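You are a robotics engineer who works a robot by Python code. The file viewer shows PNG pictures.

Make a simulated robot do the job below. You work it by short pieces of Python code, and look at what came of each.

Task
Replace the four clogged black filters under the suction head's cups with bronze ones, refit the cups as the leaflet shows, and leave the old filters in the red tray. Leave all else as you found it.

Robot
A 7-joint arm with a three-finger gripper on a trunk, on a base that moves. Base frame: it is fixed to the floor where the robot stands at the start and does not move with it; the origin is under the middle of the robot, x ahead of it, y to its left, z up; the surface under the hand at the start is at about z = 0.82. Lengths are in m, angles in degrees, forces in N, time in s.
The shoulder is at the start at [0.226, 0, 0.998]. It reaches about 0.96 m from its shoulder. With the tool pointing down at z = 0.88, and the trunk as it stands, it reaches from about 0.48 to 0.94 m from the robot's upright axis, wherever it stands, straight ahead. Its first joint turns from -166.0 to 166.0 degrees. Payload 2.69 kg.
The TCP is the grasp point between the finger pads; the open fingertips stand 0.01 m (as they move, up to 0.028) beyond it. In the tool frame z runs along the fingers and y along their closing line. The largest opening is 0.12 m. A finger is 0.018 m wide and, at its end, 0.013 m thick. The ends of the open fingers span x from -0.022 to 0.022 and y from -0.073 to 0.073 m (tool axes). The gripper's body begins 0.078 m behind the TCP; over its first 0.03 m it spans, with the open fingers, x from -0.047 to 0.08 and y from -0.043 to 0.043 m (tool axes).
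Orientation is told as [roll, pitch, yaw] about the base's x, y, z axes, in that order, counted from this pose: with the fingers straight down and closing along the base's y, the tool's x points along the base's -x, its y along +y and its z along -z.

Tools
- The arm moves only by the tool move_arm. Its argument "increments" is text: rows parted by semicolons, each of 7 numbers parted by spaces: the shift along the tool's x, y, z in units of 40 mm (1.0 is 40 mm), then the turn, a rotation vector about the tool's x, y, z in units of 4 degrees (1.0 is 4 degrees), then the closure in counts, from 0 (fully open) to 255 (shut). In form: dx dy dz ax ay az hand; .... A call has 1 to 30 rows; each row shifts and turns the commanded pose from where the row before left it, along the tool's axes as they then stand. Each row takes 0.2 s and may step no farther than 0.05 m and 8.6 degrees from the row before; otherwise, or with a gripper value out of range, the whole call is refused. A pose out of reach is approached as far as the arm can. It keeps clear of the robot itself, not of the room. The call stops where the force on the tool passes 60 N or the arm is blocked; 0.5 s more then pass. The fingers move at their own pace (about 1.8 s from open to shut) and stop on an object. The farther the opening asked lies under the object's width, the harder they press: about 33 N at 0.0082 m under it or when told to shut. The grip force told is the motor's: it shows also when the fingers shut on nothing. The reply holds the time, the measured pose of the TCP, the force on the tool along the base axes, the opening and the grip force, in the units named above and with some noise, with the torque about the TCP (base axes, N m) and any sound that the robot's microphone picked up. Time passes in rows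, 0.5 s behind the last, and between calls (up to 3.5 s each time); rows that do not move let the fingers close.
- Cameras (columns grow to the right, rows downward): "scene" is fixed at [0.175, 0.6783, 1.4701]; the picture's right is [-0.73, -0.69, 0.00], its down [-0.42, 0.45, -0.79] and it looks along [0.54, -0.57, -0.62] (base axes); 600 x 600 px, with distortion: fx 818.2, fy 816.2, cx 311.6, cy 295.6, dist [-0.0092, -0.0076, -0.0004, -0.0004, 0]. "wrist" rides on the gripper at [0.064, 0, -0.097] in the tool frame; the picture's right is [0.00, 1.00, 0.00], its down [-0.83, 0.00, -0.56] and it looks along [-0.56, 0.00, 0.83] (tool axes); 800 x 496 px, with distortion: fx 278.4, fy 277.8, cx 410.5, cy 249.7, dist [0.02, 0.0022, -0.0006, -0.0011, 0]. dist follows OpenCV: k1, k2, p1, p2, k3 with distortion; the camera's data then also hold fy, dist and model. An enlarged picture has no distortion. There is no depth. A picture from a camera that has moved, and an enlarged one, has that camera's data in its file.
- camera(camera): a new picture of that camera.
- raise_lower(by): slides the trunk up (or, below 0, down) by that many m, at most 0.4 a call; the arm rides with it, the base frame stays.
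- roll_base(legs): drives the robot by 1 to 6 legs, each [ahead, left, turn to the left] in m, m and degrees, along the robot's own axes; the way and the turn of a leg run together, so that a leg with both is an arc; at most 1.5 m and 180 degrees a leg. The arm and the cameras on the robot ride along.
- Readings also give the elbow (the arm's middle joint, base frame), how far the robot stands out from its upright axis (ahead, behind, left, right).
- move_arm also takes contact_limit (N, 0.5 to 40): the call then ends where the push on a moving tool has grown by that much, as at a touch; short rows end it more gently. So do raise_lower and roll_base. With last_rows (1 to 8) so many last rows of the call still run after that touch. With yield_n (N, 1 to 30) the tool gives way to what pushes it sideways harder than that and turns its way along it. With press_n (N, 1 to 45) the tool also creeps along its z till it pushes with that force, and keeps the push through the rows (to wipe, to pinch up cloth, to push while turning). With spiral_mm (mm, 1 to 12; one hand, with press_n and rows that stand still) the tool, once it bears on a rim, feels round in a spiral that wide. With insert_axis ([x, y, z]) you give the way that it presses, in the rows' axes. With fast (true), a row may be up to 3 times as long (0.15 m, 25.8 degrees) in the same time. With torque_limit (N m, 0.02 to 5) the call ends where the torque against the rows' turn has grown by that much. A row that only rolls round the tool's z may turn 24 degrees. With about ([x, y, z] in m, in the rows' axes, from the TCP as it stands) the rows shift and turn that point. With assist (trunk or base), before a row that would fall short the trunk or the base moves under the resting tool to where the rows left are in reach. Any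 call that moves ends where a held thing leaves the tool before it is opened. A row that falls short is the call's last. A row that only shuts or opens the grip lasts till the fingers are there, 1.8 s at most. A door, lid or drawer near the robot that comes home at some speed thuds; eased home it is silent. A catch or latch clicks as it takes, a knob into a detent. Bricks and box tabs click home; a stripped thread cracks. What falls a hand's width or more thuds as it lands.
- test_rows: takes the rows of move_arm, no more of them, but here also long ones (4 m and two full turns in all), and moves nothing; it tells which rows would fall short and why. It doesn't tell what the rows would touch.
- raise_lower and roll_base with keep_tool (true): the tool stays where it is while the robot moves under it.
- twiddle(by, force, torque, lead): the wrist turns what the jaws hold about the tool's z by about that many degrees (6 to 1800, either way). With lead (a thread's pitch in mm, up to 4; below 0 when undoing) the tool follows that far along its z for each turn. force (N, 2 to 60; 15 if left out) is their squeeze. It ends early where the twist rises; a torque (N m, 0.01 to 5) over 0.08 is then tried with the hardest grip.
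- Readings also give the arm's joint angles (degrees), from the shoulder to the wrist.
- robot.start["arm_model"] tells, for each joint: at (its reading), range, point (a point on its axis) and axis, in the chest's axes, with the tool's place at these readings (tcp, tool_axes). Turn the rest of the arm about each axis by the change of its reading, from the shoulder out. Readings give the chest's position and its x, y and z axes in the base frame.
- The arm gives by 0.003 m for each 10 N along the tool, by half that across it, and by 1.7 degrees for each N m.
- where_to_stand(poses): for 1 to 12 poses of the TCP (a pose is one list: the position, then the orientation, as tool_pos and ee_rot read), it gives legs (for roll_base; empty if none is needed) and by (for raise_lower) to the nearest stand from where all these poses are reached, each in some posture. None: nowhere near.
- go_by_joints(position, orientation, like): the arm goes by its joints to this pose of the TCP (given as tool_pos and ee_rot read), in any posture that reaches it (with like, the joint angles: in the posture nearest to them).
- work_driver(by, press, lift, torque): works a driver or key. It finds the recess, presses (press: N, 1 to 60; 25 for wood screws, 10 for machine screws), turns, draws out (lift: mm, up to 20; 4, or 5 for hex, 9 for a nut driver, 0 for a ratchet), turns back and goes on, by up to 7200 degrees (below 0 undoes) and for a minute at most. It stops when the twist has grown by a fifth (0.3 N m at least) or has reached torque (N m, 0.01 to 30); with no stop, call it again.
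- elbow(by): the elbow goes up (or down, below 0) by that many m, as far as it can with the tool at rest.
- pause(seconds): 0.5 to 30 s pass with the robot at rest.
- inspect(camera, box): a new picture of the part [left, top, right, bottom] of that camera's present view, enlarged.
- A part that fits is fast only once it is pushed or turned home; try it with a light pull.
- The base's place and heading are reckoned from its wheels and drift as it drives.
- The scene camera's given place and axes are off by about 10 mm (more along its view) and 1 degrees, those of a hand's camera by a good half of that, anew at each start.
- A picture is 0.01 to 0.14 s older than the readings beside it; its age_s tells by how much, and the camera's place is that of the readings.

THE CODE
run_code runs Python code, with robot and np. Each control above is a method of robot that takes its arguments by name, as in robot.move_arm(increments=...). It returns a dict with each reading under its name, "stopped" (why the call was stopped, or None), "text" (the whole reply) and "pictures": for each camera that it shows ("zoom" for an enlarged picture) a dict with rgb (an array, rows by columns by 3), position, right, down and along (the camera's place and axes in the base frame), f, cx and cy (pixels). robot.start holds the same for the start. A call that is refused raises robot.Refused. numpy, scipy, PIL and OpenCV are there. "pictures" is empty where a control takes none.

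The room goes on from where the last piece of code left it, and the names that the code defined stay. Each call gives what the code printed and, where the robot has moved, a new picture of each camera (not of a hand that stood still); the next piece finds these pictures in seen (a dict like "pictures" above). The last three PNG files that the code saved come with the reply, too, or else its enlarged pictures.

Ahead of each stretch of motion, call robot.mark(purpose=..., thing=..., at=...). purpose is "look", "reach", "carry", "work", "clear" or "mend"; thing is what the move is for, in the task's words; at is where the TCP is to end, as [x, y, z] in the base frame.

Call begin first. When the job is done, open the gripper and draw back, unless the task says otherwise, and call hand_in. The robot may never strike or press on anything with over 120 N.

Request:
begin()

```text
The code runs in /workdir/runs/start0.
t: 0.0
tool_pos: [0.5661, 0.088, 1.0799]
ee_rot: [-0.1, -0.1, 0.1]
ft_force: [1.5, -0.3, 0.9]
ft_torque: [0.01, 0.01, -0.06]
width: 0.1201
grasp_force: 0.1
joint angles: [46.2, 110.6, -52.5, 109.4, -54.9, 114.8, -101.8]
elbow: [0.4737, -0.2139, 1.1446]
trunk travel left (down, up): [-0.575, 0.038]
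robot x, y, heading: [-0.0008, 0.0003, 0.1]
stands out: [0.614, 0.306, 0.306, 0.306]
chest position: [0.1263, -0.001, 0.9986]
chest axes: [[1.0, 0.0, 0.0], [0.0, 1.0, 0.0], [0.0, 0.0, 1.0]]
at 0 s; pictures: scene, wrist
```

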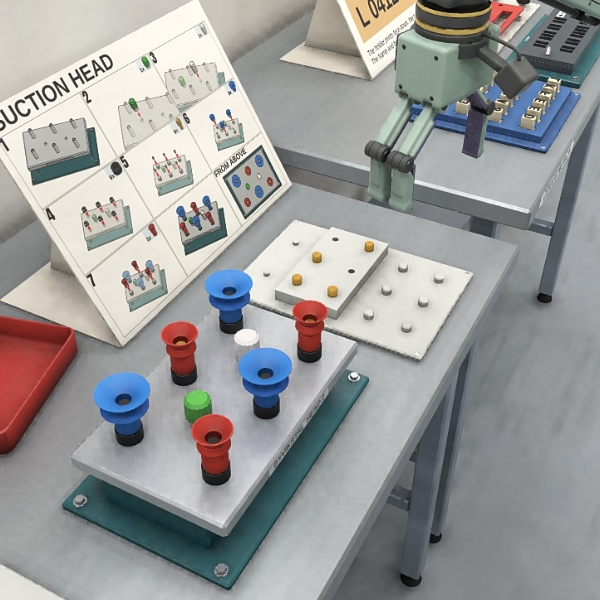

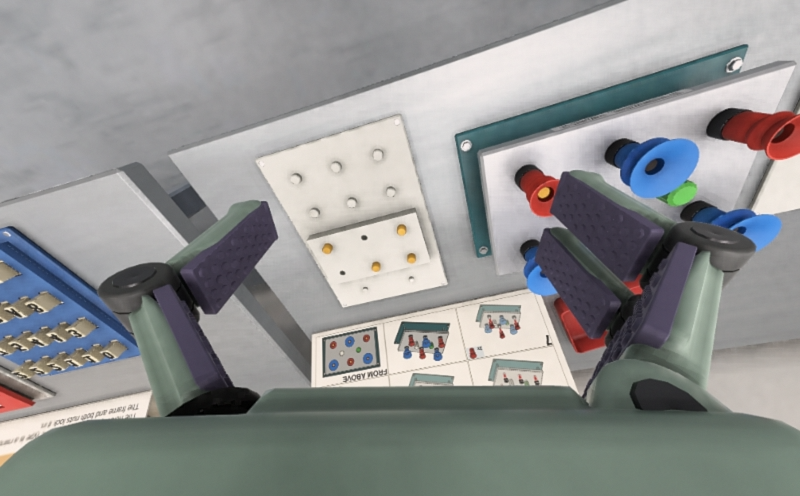

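```python
from PIL import Image
import cv2
print(robot.start.keys())
print({k:(v if k!='rgb' else v.shape) for k,v in robot.start['pictures']['scene'].items()})
print({k:(v if k!='rgb' else v.shape) for k,v in robot.start['pictures']['wrist'].items()})
print(robot.start['arm_model'])
r=robot.inspect(camera='scene',box=[0,0,300,350])
print(r['text'])
Image.fromarray(r['pictures']['zoom']['rgb']).save('z1.png')
print(r['pictures']['zoom']['rgb'].shape)
```

```text
dict_keys(['stopped', 'text', 't', 'tool_pos', 'ee_rot', 'ft_force', 'ft_torque', 'width', 'grasp_force', 'joint angles', 'elbow', 'trunk travel left (down, up)', 'robot x, y, heading', 'stands out', 'chest position', 'chest axes', 'pictures', 'arm_model'])
{'position': array([0.175 , 0.6783, 1.4701]), 'right': array([-0.7284, -0.6851,  0.    ]), 'down': array([-0.4215,  0.4482, -0.7883]), 'along': array([ 0.5401, -0.5742, -0.6153]), 'f': 818.2, 'cx': 311.6, 'cy': 295.6, 'fy': 816.2, 'dist': array([-0.0092, -0.0076, -0.0004, -0.0004,  0.    ]), 'model': 'radial', 'age_s': 0.08, 'rgb': (600, 600, 3)}
{'position': array([0.5035, 0.0878, 1.1766]), 'right': array([-4.9e-03,  1.0e+00,  3.0e-04]), 'down': array([0.8305, 0.0039, 0.5571]), 'along': array([ 0.5571,  0.0029, -0.8305]), 'f': 278.4, 'cx': 410.5, 'cy': 249.7, 'fy': 277.8, 'dist': array([ 0.02  ,  0.0022, -0.0006, -0.0011,  0.    ]), 'model': 'radial', 'age_s': 0.03, 'rgb': (496, 800, 3)}
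{'at': [46.19, 110.64, -52.5, 109.4, -54.92, 114.81, -101.77], 'range': [[-164.0, 164.0], [-66.0, 124.0], [-147.0, 147.0], [2.0, 147.0], [-164.0, 164.0], [-115.0, 115.0], [-172.0, 172.0]], 'point': [[0.1, 0.0, 0.1], [0.1, 0.0, 0.0], [0.17, -0.0729, 0.0381], [0.3482, -0.2183, 0.147], [0.396, -0.1302, 0.2138], [0.4412, 0.0873, 0.3167], [0.4412, 0.0874, 0.2467]], 'axis': [[0.0, 0.0, -1.0], [-0.7216, -0.6923, 0.0], [0.6479, -0.6753, 0.3524], [-0.6329, -0.2197, 0.7424], [0.1847, 0.8884, 0.4203], [-0.979, 0.2037, -0.0003], [0.0004, 0.0007, -1.0]], 'slides': [False, False, False, False, False, False, False], 'tcp': [0.4413, 0.0875, 0.0813], 'tool_axes': [[-1.0, -0.0003, -0.0004], [-0.0003, 1.0, 0.0007], [0.0004, 0.0007, -1.0]]}
1.71 times; it has an f, cx and cy of its own
(600, 600, 3)
at 0 s; pictures: z1.png
```

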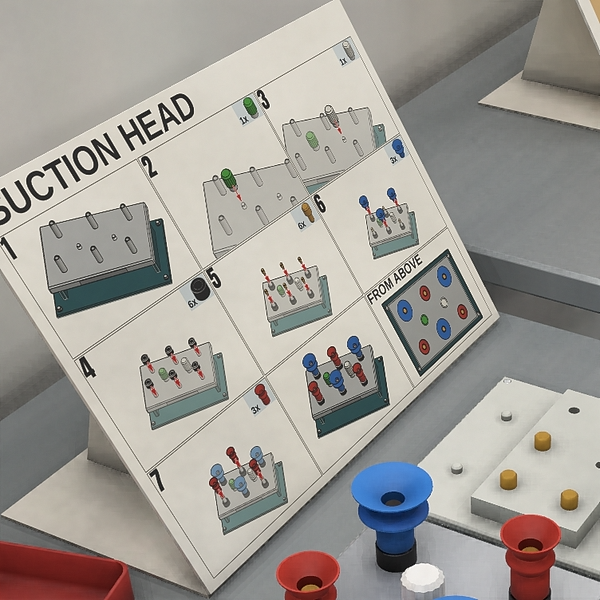

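```python
def zoom(cam,box,name):
    r=robot.inspect(camera=cam,box=box)
    z=r['pictures']['zoom']
    Image.fromarray(z['rgb']).save(name)
    return z
zoom('scene',[185,120,295,230],'z1.png')
zoom('scene',[125,100,255,230],'z2.png')
zoom('scene',[95,180,245,330],'z3.png')
```

```text
at 0 s; pictures: z1.png, z2.png, z3.png
```

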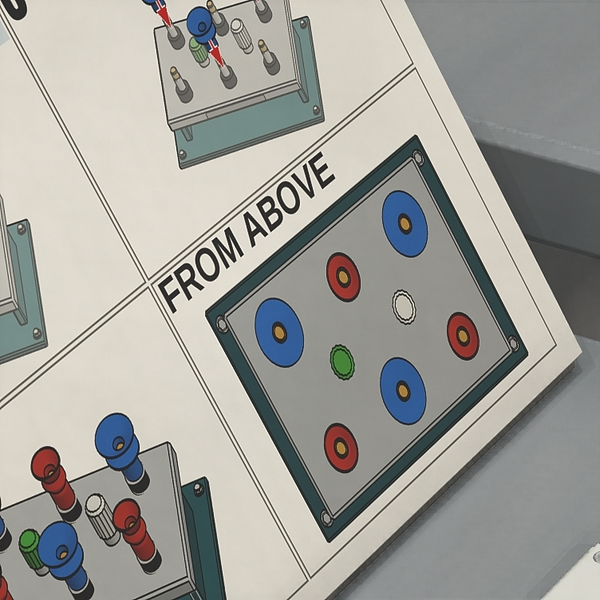

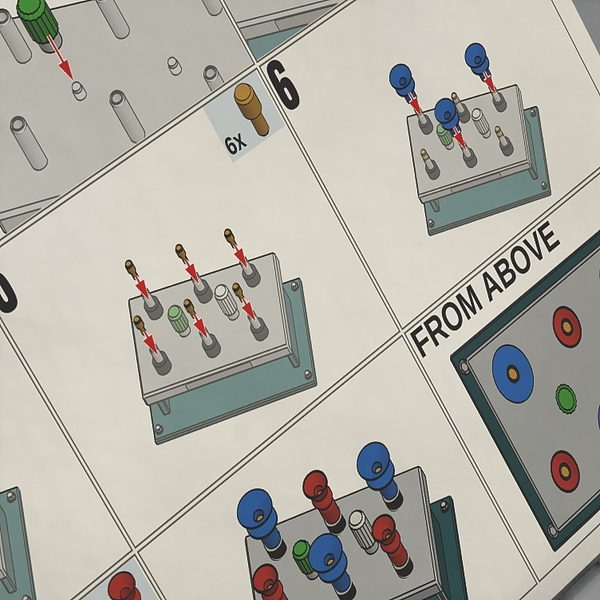

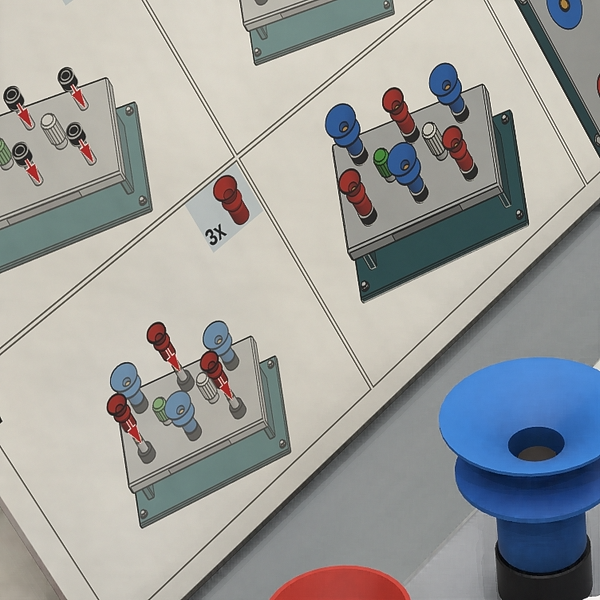

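```python
zA=zoom('scene',[70,250,380,560],'z1.png')
zB=zoom('scene',[240,170,490,420],'z2.png')
zoom('scene',[50,140,180,270],'z3.png')
```

```text
at 0 s; pictures: z1.png, z2.png, z3.png
```

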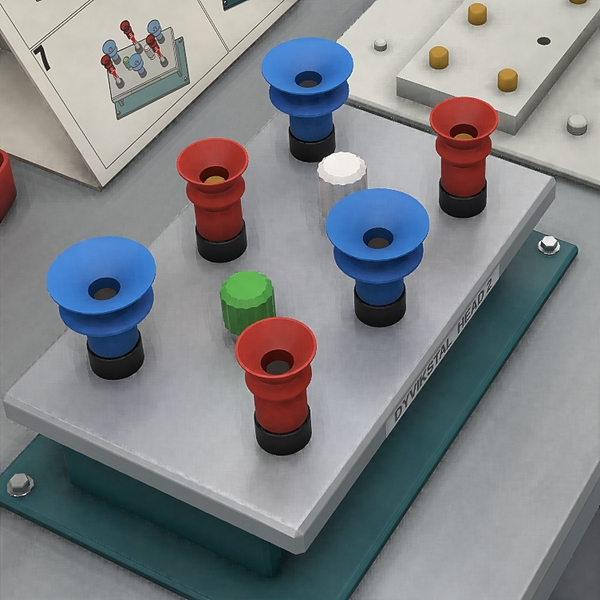

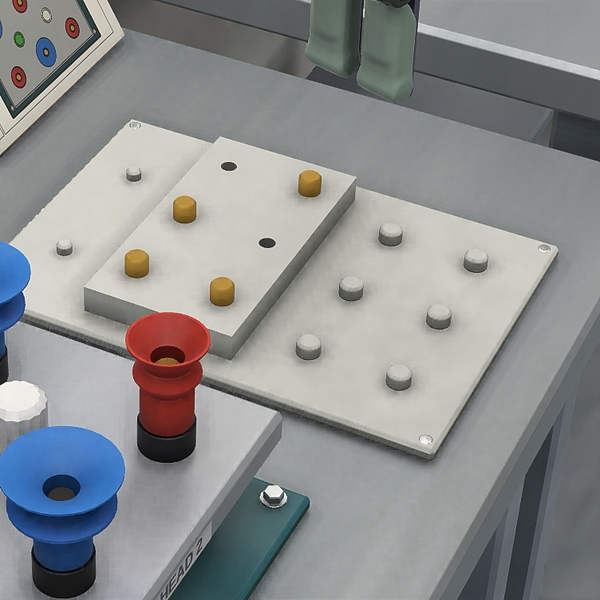

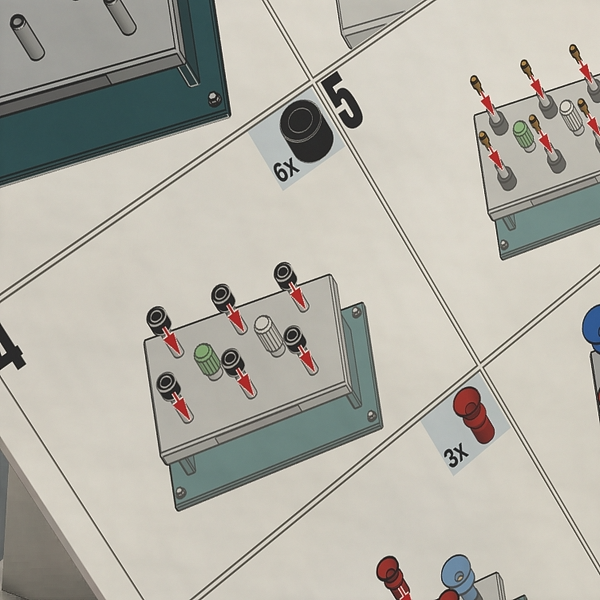

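```python
def zoomr(cam,box):
    return robot.inspect(camera=cam,box=box)['pictures']['zoom']
boxes={'B1':[178,255,278,355],'R1':[130,305,230,405],'B2':[72,360,172,460],'R2':[260,285,360,385],'B3':[215,335,315,435],'R3':[163,400,263,500]}
Z={k:zoomr('scene',b) for k,b in boxes.items()}
ks=list(Z)
Image.fromarray(np.hstack([Z[k]['rgb'] for k in ks[:2]])).save('z1.png')
Image.fromarray(np.hstack([Z[k]['rgb'] for k in ks[2:4]])).save('z2.png')
Image.fromarray(np.hstack([Z[k]['rgb'] for k in ks[4:]])).save('z3.png')
print({k:v for k,v in Z['B1'].items() if k!='rgb'})
```

```text
{'position': array([0.175 , 0.6783, 1.4701]), 'right': array([-0.7284, -0.6851,  0.    ]), 'down': array([-0.4215,  0.4482, -0.7883]), 'along': array([ 0.5401, -0.5742, -0.6153]), 'f': 4898.9, 'cx': 800.6, 'cy': 243.4, 'age_s': 0.08}
at 0 s; pictures: z1.png, z2.png, z3.png
```

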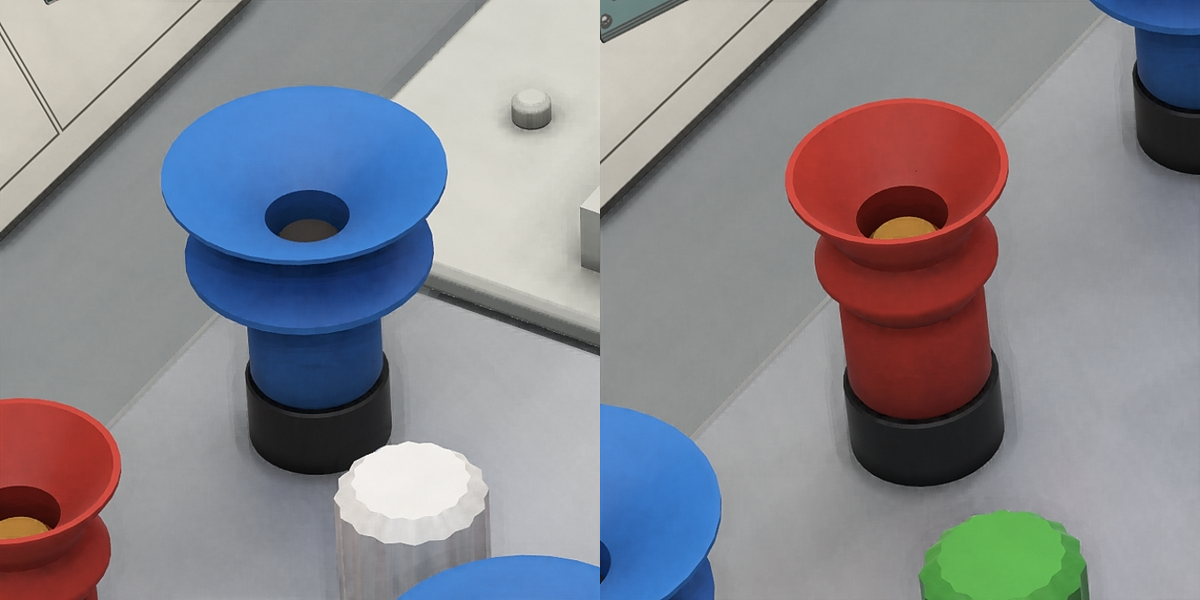

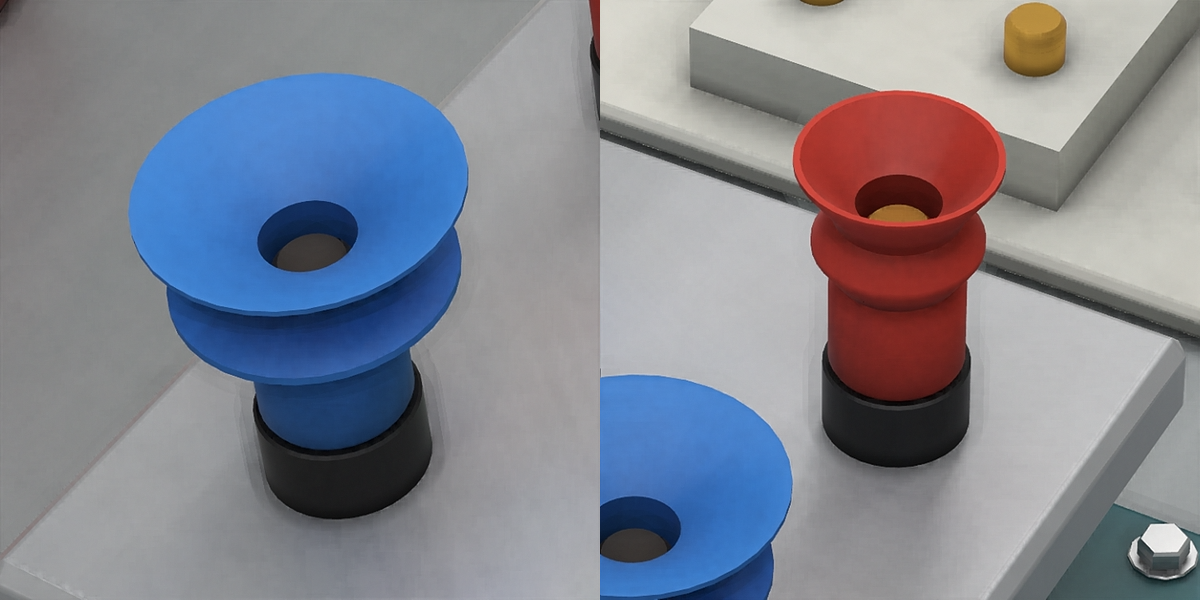

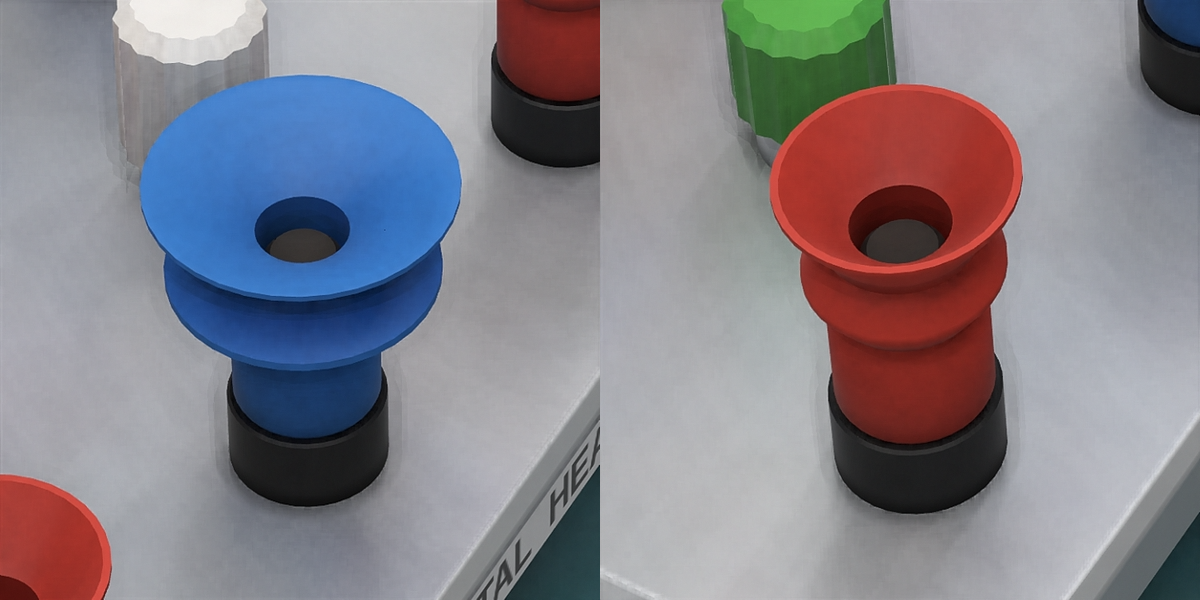

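```python
W0={}
W0['board']=zoomr('wrist',[240,100,460,320])
W0['head']=zoomr('wrist',[440,30,800,330])
W0['leaf']=zoomr('wrist',[300,280,600,400])
for i,k in enumerate(W0):
    Image.fromarray(W0[k]['rgb']).save(f'z{i+1}.png'); print(k,W0[k]['rgb'].shape,{a:v for a,v in W0[k].items() if a!='rgb'})
```

```text
board (499, 800, 3) {'position': array([0.5035, 0.0878, 1.1766]), 'right': array([-4.9e-03,  1.0e+00,  3.0e-04]), 'down': array([0.8305, 0.0039, 0.5571]), 'along': array([ 0.5571,  0.0029, -0.8305]), 'f': 633.8, 'cx': 535.7, 'cy': 338.9, 'age_s': 0.03}
head (499, 800, 3) {'position': array([0.5035, 0.0878, 1.1766]), 'right': array([-4.9e-03,  1.0e+00,  3.0e-04]), 'down': array([0.8305, 0.0039, 0.5571]), 'along': array([ 0.5571,  0.0029, -0.8305]), 'f': 467.3, 'cx': 134.1, 'cy': 364.2, 'age_s': 0.03}
leaf (499, 800, 3) {'position': array([0.5035, 0.0878, 1.1766]), 'right': array([-4.9e-03,  1.0e+00,  3.0e-04]), 'down': array([0.8305, 0.0039, 0.5571]), 'along': array([ 0.5571,  0.0029, -0.8305]), 'f': 747.2, 'cx': 295.0, 'cy': 7.8, 'age_s': 0.03}
at 0 s; pictures: z1.png, z2.png, z3.png
```

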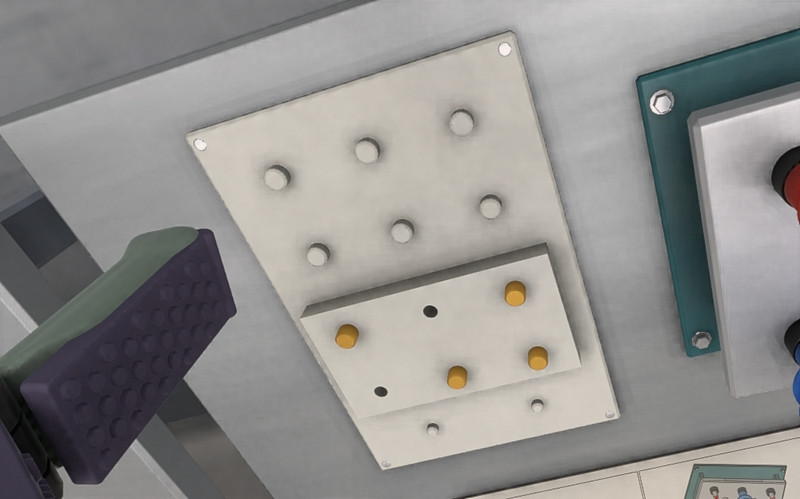

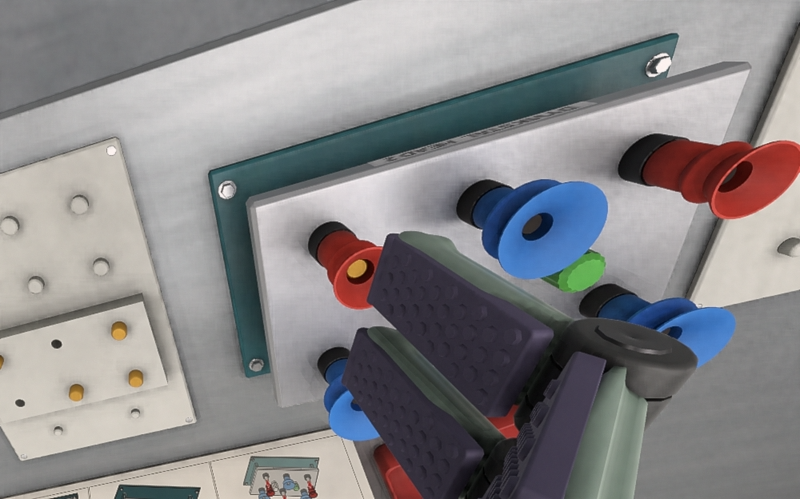

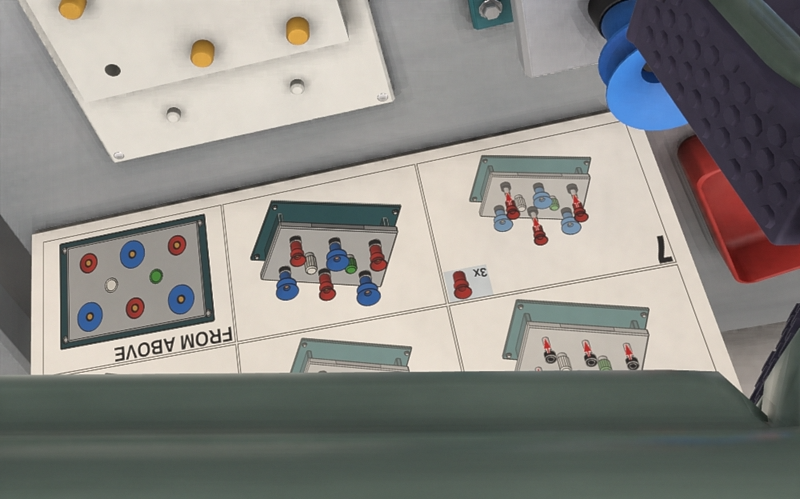

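```python
z=zoom('wrist',[680,40,800,260],'z1.png')
z=zoom('scene',[0,290,150,480],'z2.png')
ZG=zoom('scene',[340,30,550,240],'z3.png')
```

```text
at 0 s; pictures: z1.png, z2.png, z3.png
```

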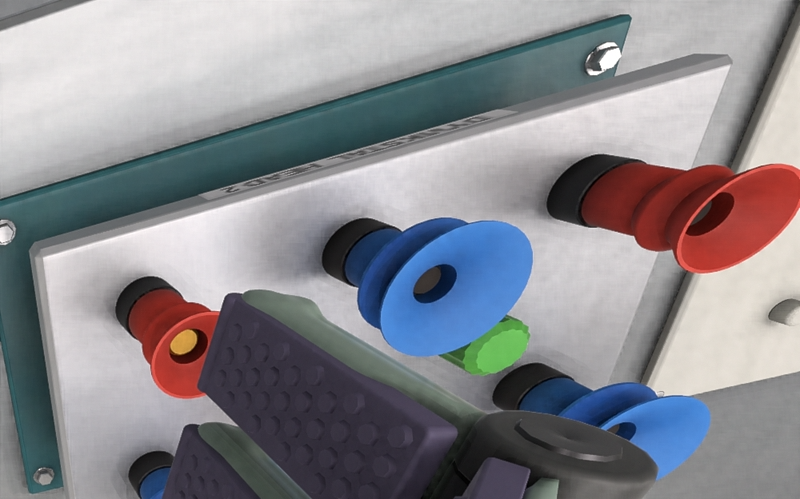

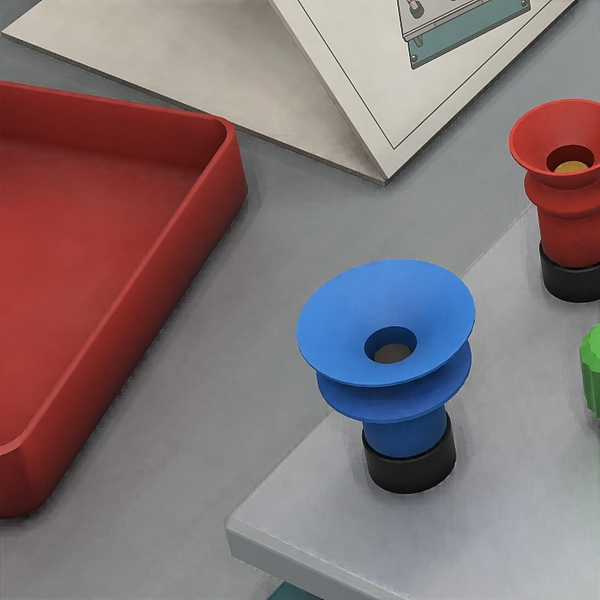

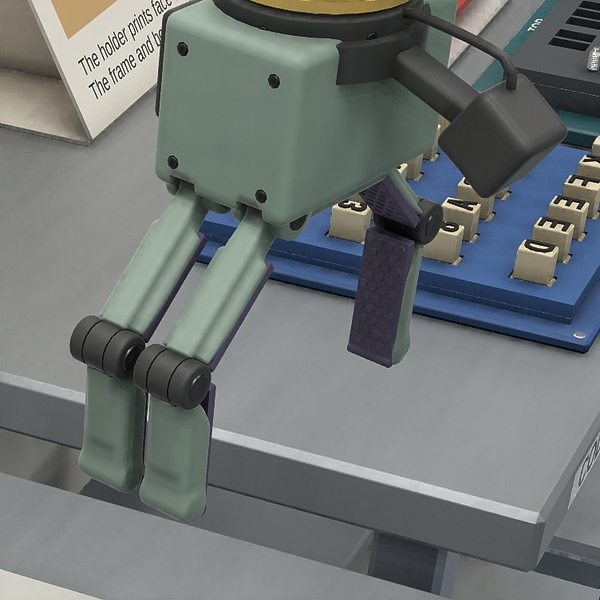

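```python
for i in range(4):
    r=robot.camera(camera='wrist')
    p=r['pictures']['wrist']
    print({k:v for k,v in r.items() if k not in('pictures',)}); print(p['position'],p['right'],p['down'],p['along'])
print(robot.start['tool_pos'],robot.start['ee_rot'])
print([m for m in dir(robot) if not m.startswith('_')])
```

```text
{'stopped': None, 'text': 'taken', 'taken': ''}
[0.5035 0.0878 1.1766] [-4.9e-03  1.0e+00  3.0e-04] [0.8305 0.0039 0.5571] [ 0.5571  0.0029 -0.8305]
{'stopped': None, 'text': 'taken', 'taken': ''}
[0.5035 0.0878 1.1766] [-4.9e-03  1.0e+00  3.0e-04] [0.8305 0.0039 0.5571] [ 0.5571  0.0029 -0.8305]
{'stopped': None, 'text': 'taken', 'taken': ''}
[0.5035 0.0878 1.1766] [-4.9e-03  1.0e+00  3.0e-04] [0.8305 0.0039 0.5571] [ 0.5571  0.0029 -0.8305]
{'stopped': None, 'text': 'taken', 'taken': ''}
[0.5035 0.0878 1.1766] [-4.9e-03  1.0e+00  3.0e-04] [0.8305 0.0039 0.5571] [ 0.5571  0.0029 -0.8305]
[0.5661, 0.088, 1.0799] [-0.1, -0.1, 0.1]
['Refused', 'start']
at 0 s; pictures: none, as the robot has not moved
```

```python
from scipy.spatial.transform import Rotation as Rot
from scipy.optimize import least_squares
def camR(p): 
    R=np.array([p['right'],p['down'],p['along']]).T
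    u,s,vt=np.linalg.svd(R); return u@vt
def norm_xy(p,uv):
    uv=np.atleast_2d(np.array(uv,float))
    fy=p.get('fy',p['f'])
    if 'dist' in p:
        K=np.array([[p['f'],0,p['cx']],[0,fy,p['cy']],[0,0,1]])
        return cv2.undistortPoints(uv.reshape(-1,1,2),K,np.array(p['dist'])).reshape(-1,2)
    return np.c_[(uv[:,0]-p['cx'])/p['f'],(uv[:,1]-p['cy'])/fy]
def ray(p,uv):
    n=norm_xy(p,uv)[0]; d=camR(p)@np.r_[n,1]; return np.array(p['position']),d/np.linalg.norm(d)
def tri(rays):
    A=np.zeros((3,3));b=np.zeros(3)
    for o,d in rays:
        M=np.eye(3)-np.outer(d,d);A+=M;b+=M@o
    X=np.linalg.solve(A,b)
    return X,[np.linalg.norm(np.cross(X-o,d)) for o,d in rays]
def onz(p,uv,z):
    o,d=ray(p,uv); return o+d*(z-o[2])/d[2]
S0=robot.start['pictures']['scene']; Wr0=robot.start['pictures']['wrist']
pairs={'screwFR':((545,247),(200,145)),'screwFL':((426,439),(505,49)),'screwBR':((135,125),(386,464)),
'hole1':((267,243),(430,311)),'hole2':((229,166),(381,391)),
'peg1':((476,256),(275,178)),'peg2':((439,312),(366,151)),'peg3':((399,373),(461,123)),'peg4':((390,230),(317,255)),'peg5':((351,284),(401,231)),'peg6':((308,342),(491,207)),
'f1':((310,177),(346,339)),'f2':((222,284),(516,296)),'f3':((184,203),(457,380)),'f4':((136,256),(538,361))}
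for k,(a,b) in pairs.items():
    X,e=tri([ray(zB,a),ray(W0['board'],b)]); print(k,X.round(4),np.round(e,4))
for k,(a,b) in {'R3rim':((276,346),(757,180)),'B3rim':((378,224),(553,229)),'R2rim':((464,118),(365,278)),'green':((247,288),(582,272)),'boltFR':((549,242),(226,190)),'boltFL':None or ((0,0),(0,0))}.items():
    if k=='boltFL': continue
    X,e=tri([ray(zA,a),ray(W0['head'],b)]); print(k,X.round(4),np.round(e,4))
```

```text
screwFR [ 0.6111 -0.0887  0.8374] [0.0047 0.0047]
screwFL [0.5651 0.0754 0.8319] [0.0058 0.0058]
screwBR [ 0.8615 -0.0253  0.8293] [0.007 0.007]
hole1 [0.712  0.0256 0.8465] [0.0064 0.0064]
hole2 [ 0.7751 -0.0134  0.8468] [0.0066 0.0066]
peg1 [ 0.629  -0.051   0.8415] [0.0059 0.0059]
peg2 [6.147e-01 3.000e-04 8.401e-01] [0.0061 0.0061]
peg3 [0.6005 0.0517 0.8382] [0.0062 0.0062]
peg4 [ 0.6771 -0.0381  0.8401] [0.0064 0.0064]
peg5 [0.6626 0.013  0.8387] [0.0068 0.0068]
peg6 [0.6479 0.0656 0.8384] [0.0069 0.0069]
f1 [ 0.7257 -0.0256  0.8573] [0.0064 0.0064]
f2 [0.6959 0.079  0.8566] [0.007 0.007]
f3 [0.76   0.0395 0.8551] [0.0072 0.0072]
f4 [0.745  0.0919 0.8551] [0.0076 0.0076]
R3rim [0.559  0.3852 0.9476] [0.0072 0.0072]
B3rim [0.5825 0.2996 0.9482] [0.0071 0.0071]
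R2rim [0.6085 0.2125 0.9484] [0.0065 0.0065]
green [0.6173 0.3553 0.9206] [0.0077 0.0077]
boltFR [0.5918 0.1564 0.833 ] [0.007 0.007]
at 0 s; pictures: none, as the robot has not moved
```

```python
import time
t0=time.time()
def wz(cx,cy,mag=5):
    w=800/mag;h=496/mag
    x0=min(max(cx-w/2,0),800-w);y0=min(max(cy-h/2,0),496-h)
    return zoomr('wrist',[int(x0),int(y0),int(x0+w),int(y0+h)])
def sz(cx,cy,mag=6):
    w=600/mag
    x0=min(max(cx-w/2,0),600-w);y0=min(max(cy-w/2,0),600-w)
    return zoomr('scene',[int(x0),int(y0),int(x0+w),int(y0+w)])
V={}  # view id -> dict(cam, tiles)
V['w0']={'cam':'wrist','full':Wr0,'tiles':[wz(335,165),wz(370,260),wz(520,165),wz(655,160),wz(725,100),wz(530,250),wz(350,335)],'pose':(robot.start['tool_pos'],robot.start['ee_rot'])}
V['w0']['fingers']=[wz(210,260,3),wz(610,250,3)]
print(time.time()-t0)
V['s0']={'cam':'scene','full':S0,'tiles':list(Z.values())+[sz(325,265),sz(400,295),sz(430,320),sz(290,250),sz(350,385),sz(80,500),sz(222,560),sz(222,380),sz(250,190)]}
V['s0']['fingers']=[sz(392,175),sz(475,125)]
print(time.time()-t0)
def save(name,ims,ncol=2,scale=1):
    ims=[i['rgb'] if isinstance(i,dict) else i for i in ims]
    h=max(i.shape[0] for i in ims);w=max(i.shape[1] for i in ims)
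    nr=(len(ims)+ncol-1)//ncol
    M=np.zeros((nr*h,min(ncol,len(ims))*w,3),np.uint8)
    for k,i in enumerate(ims): M[(k//ncol)*h:(k//ncol)*h+i.shape[0],(k%ncol)*w:(k%ncol)*w+i.shape[1]]=i
    if scale!=1: M=cv2.resize(M,None,fx=scale,fy=scale,interpolation=cv2.INTER_AREA)
    Image.fromarray(M).save(name)
save('z1.png',V['w0']['tiles'][:4]);save('z2.png',V['w0']['fingers']);save('z3.png',V['s0']['fingers']+V['s0']['tiles'][6:8])
for n,uv in {'tray c1':(75,335),'tray c2':(3,435),'tray mid':(10,370)}.items(): print(n,onz(S0,uv,0.85).round(3))
```

```text
8.368829011917114
17.408578395843506
tray c1 [0.868 0.342 0.85 ]
tray c2 [0.789 0.481 0.85 ]
tray mid [0.87  0.425 0.85 ]
at 0 s; pictures: z1.png, z2.png, z3.png
```

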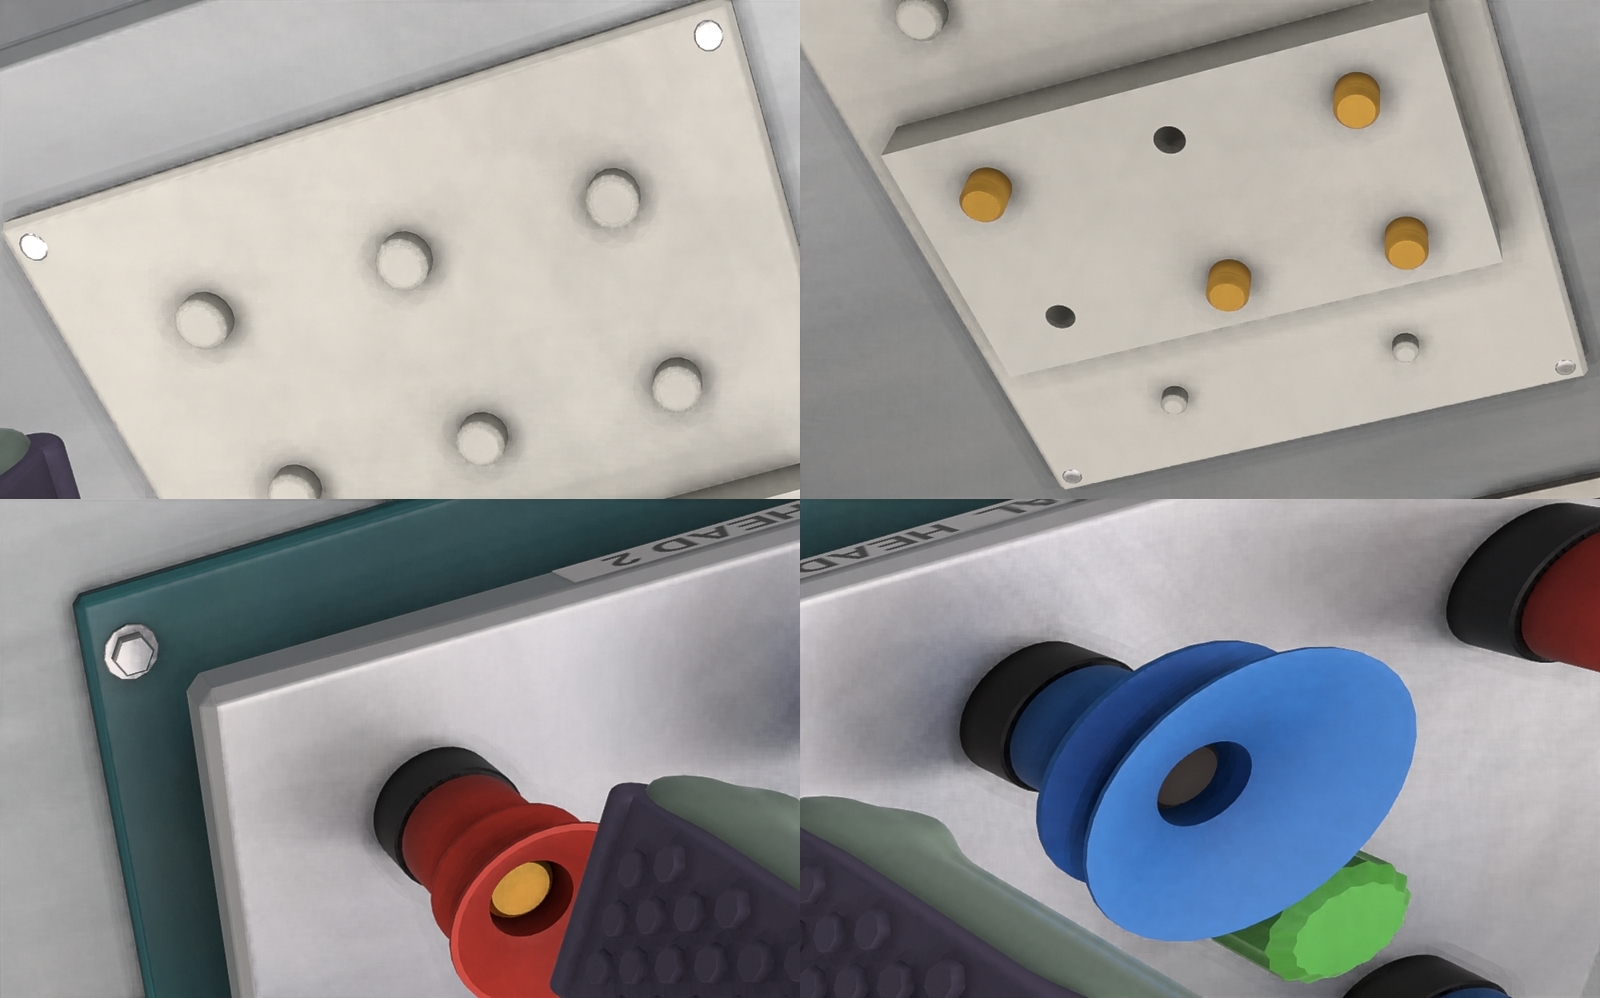

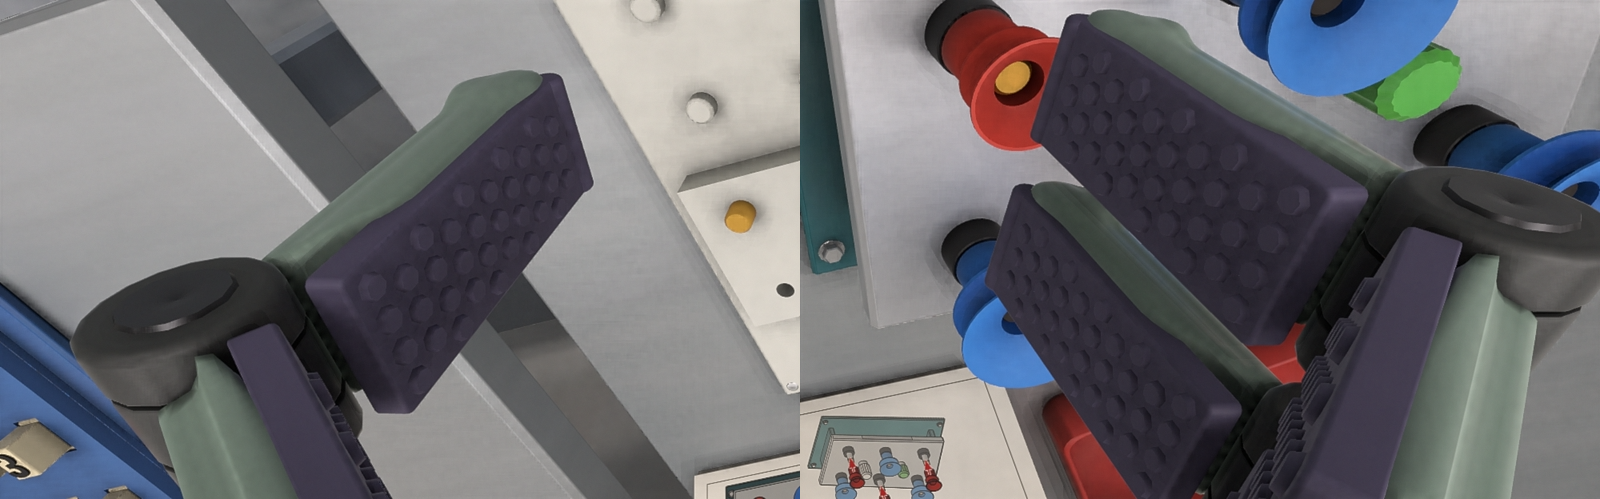

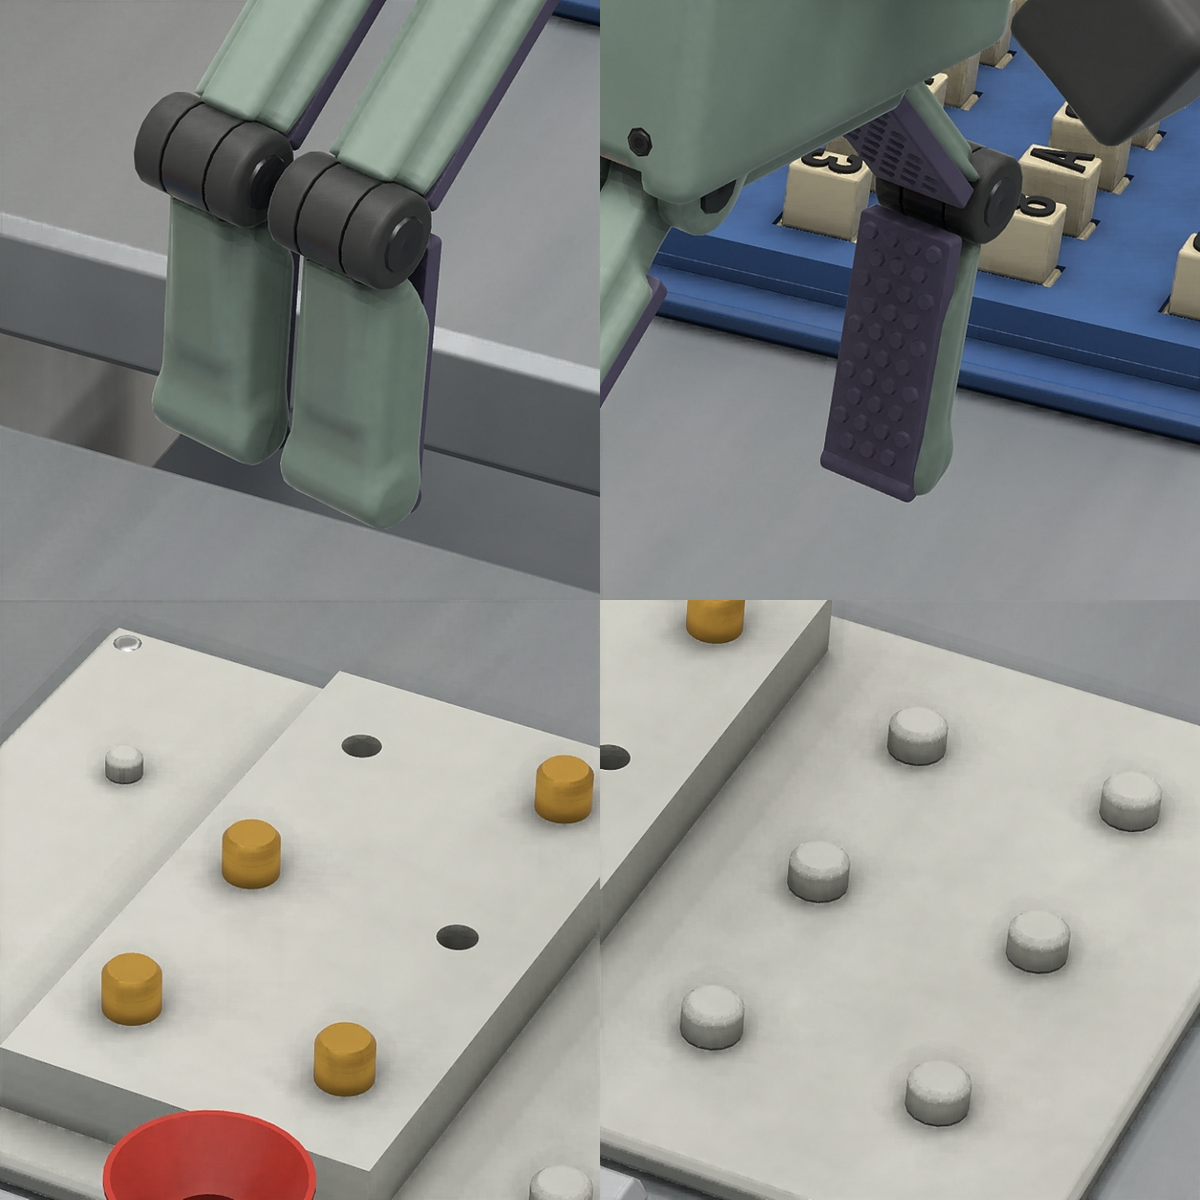

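```python
for n,uv in {'o board corner':(632+0,398)}.items(): pass
print('other board', [onz(Wr0,uv,0.825).round(3) for uv in [(757,212),(799,100),(799,205),(794,168)]])
print('scene other board', [onz(S0,uv,0.825).round(3) for uv in [(0,565),(55,598)]])
print('table edge', [onz(Wr0,uv,0.82).round(3) for uv in [(168,153),(400,72),(600,8)]])
print('tray wrist', [onz(Wr0,uv,0.85).round(3) for uv in [(556,300),(577,352),(603,345)]])
print('leaflet', [onz(S0,uv,0.82).round(3) for uv in [(122,345),(291,182),(2,300)]])
P=[[0.725,-0.025,0.875,0,0,16],[0.76,0.04,0.875,0,0,16],[0.559,0.385,0.96,0,0,16],[0.559,0.385,1.03,0,0,16],[0.69,0.235,0.96,0,0,16],[0.645,0.41,0.96,0,0,16],[0.55,0.58,0.89,0,0,16],[0.87,0.44,0.88,0,0,16]]
for sub in (P[:6],P[:7],P[:6]+P[7:],P):
    print(robot.where_to_stand(poses=sub)['text'])
print(robot.where_to_stand(poses=[[0.87,0.44,0.88,0,-20,25]])['text'])
```

```text
other board [array([0.676, 0.559, 0.825]), array([0.543, 0.508, 0.825]), array([0.666, 0.604, 0.825]), array([0.616, 0.56 , 0.825])]
scene other board [array([0.675, 0.557, 0.825]), array([0.61 , 0.542, 0.825])]
table edge [array([ 0.601, -0.21 ,  0.82 ]), array([0.513, 0.077, 0.82 ]), array([0.462, 0.27 , 0.82 ])]
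tray wrist [array([0.819, 0.322, 0.85 ]), array([0.95 , 0.399, 0.85 ]), array([0.929, 0.439, 0.85 ])]
leaflet [array([0.845, 0.298, 0.82 ]), array([ 0.969, -0.118,  0.82 ]), array([1.029, 0.351, 0.82 ])]
legs: [[0.075, 0.0, 0.0]]
by: 0.0
legs: [[0.075, 0.075, 0.0]]
by: 0.0
legs: [[0.15, 0.15, 0.0]]
by: 0.0
legs: [[0.15, 0.15, 0.0]]
by: 0.0
legs: [[0.075, 0.15, 0.0]]
by: 0.0
at 0 s; pictures: scene, wrist
```

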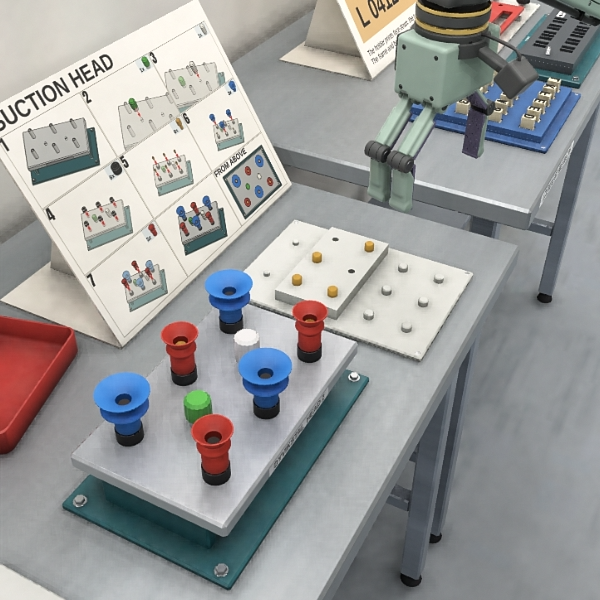

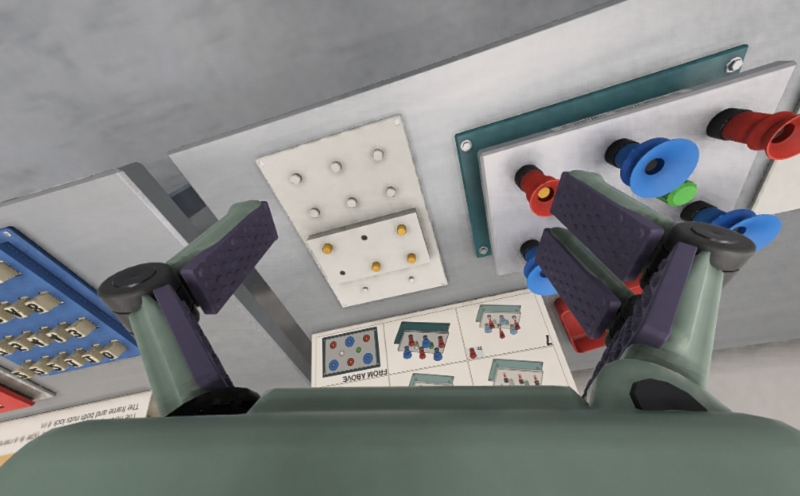

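```python
LOG=[]
def show(r):
    LOG.append(r)
    print(r['text'])
robot.mark(purpose='reach',thing='red cup over a clogged filter',at=[0.56,0.39,1.08])
r=robot.roll_base(legs=[[0.04,0.15,16]])
show(r)
```

```text
t: 2.1
tool_pos: [0.5421, 0.39, 1.0785]
ee_rot: [0.0, 0.1, 15.6]
ft_force: [-0.3, -0.5, -0.2]
ft_torque: [-0.01, -0.01, -0.01]
width: 0.1201
grasp_force: 0.1
joint angles: [46.2, 110.6, -52.5, 109.4, -54.9, 114.8, -101.8]
elbow: [0.5345, 0.0706, 1.1466]
trunk travel left (down, up): [-0.575, 0.038]
robot x, y, heading: [0.0165, 0.1541, 15.6]
stands out: [0.614, 0.306, 0.306, 0.306]
chest position: [0.1405, 0.1875, 0.9984]
chest axes: [[0.9635, 0.2678, 0.0], [-0.2678, 0.9635, -0.0001], [0.0, 0.0001, 1.0]]
at 2 s; pictures: scene, wrist
```

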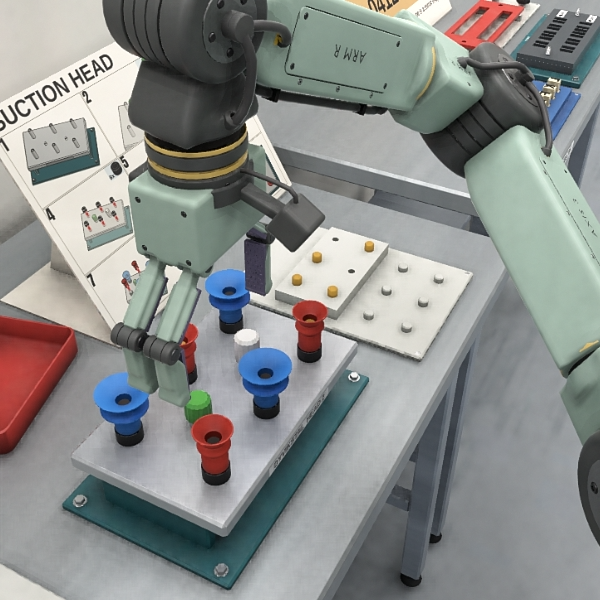

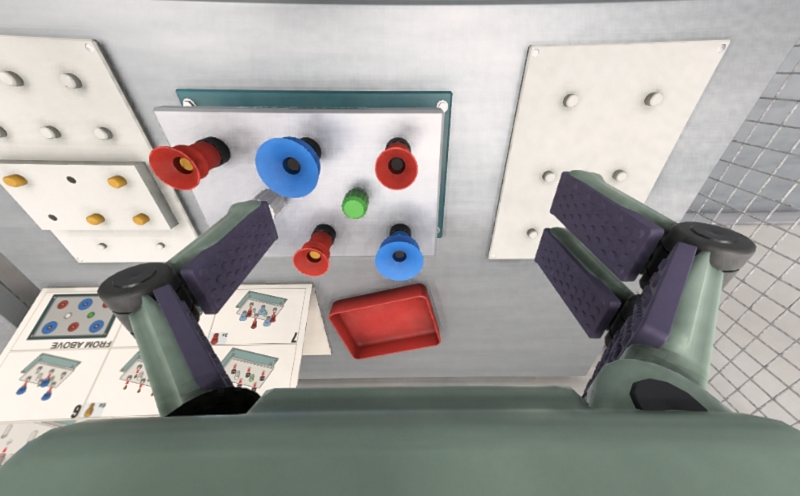

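```python
def newview(name,wt=(),st=(),mag=5,r=None):
    r=r or LOG[-1]
    full=robot.camera(camera='wrist')['pictures']['wrist']
    V['w'+name]={'cam':'wrist','full':full,'tiles':[wz(t[0],t[1],t[2] if len(t)>2 else mag) for t in wt],'pose':(r['tool_pos'],r['ee_rot']),'width':r['width']}
    if st: V['s'+name]={'cam':'scene','full':robot.camera(camera='scene')['pictures']['scene'],'tiles':[sz(*t) for t in st],'w':'w'+name}
    return V['w'+name]
v=newview('1',[(400,150),(285,165),(190,145),(355,245),(590,85),(680,85),(570,205),(70,200),(100,235),(70,95),(385,320,4)],[(150,360),(255,255)])
print(v['full']['position'],v['full']['right'],v['full']['down'])
save('z1.png',v['tiles'][:4]);save('z2.png',v['tiles'][4:8]);save('z3.png',v['tiles'][8:]+V['s1']['tiles'][:1])
```

```text
[0.4808 0.3743 1.1773] [-2.718e-01  9.623e-01 -3.000e-04] [0.8    0.2262 0.5556]
at 2 s; pictures: z1.png, z2.png, z3.png
```

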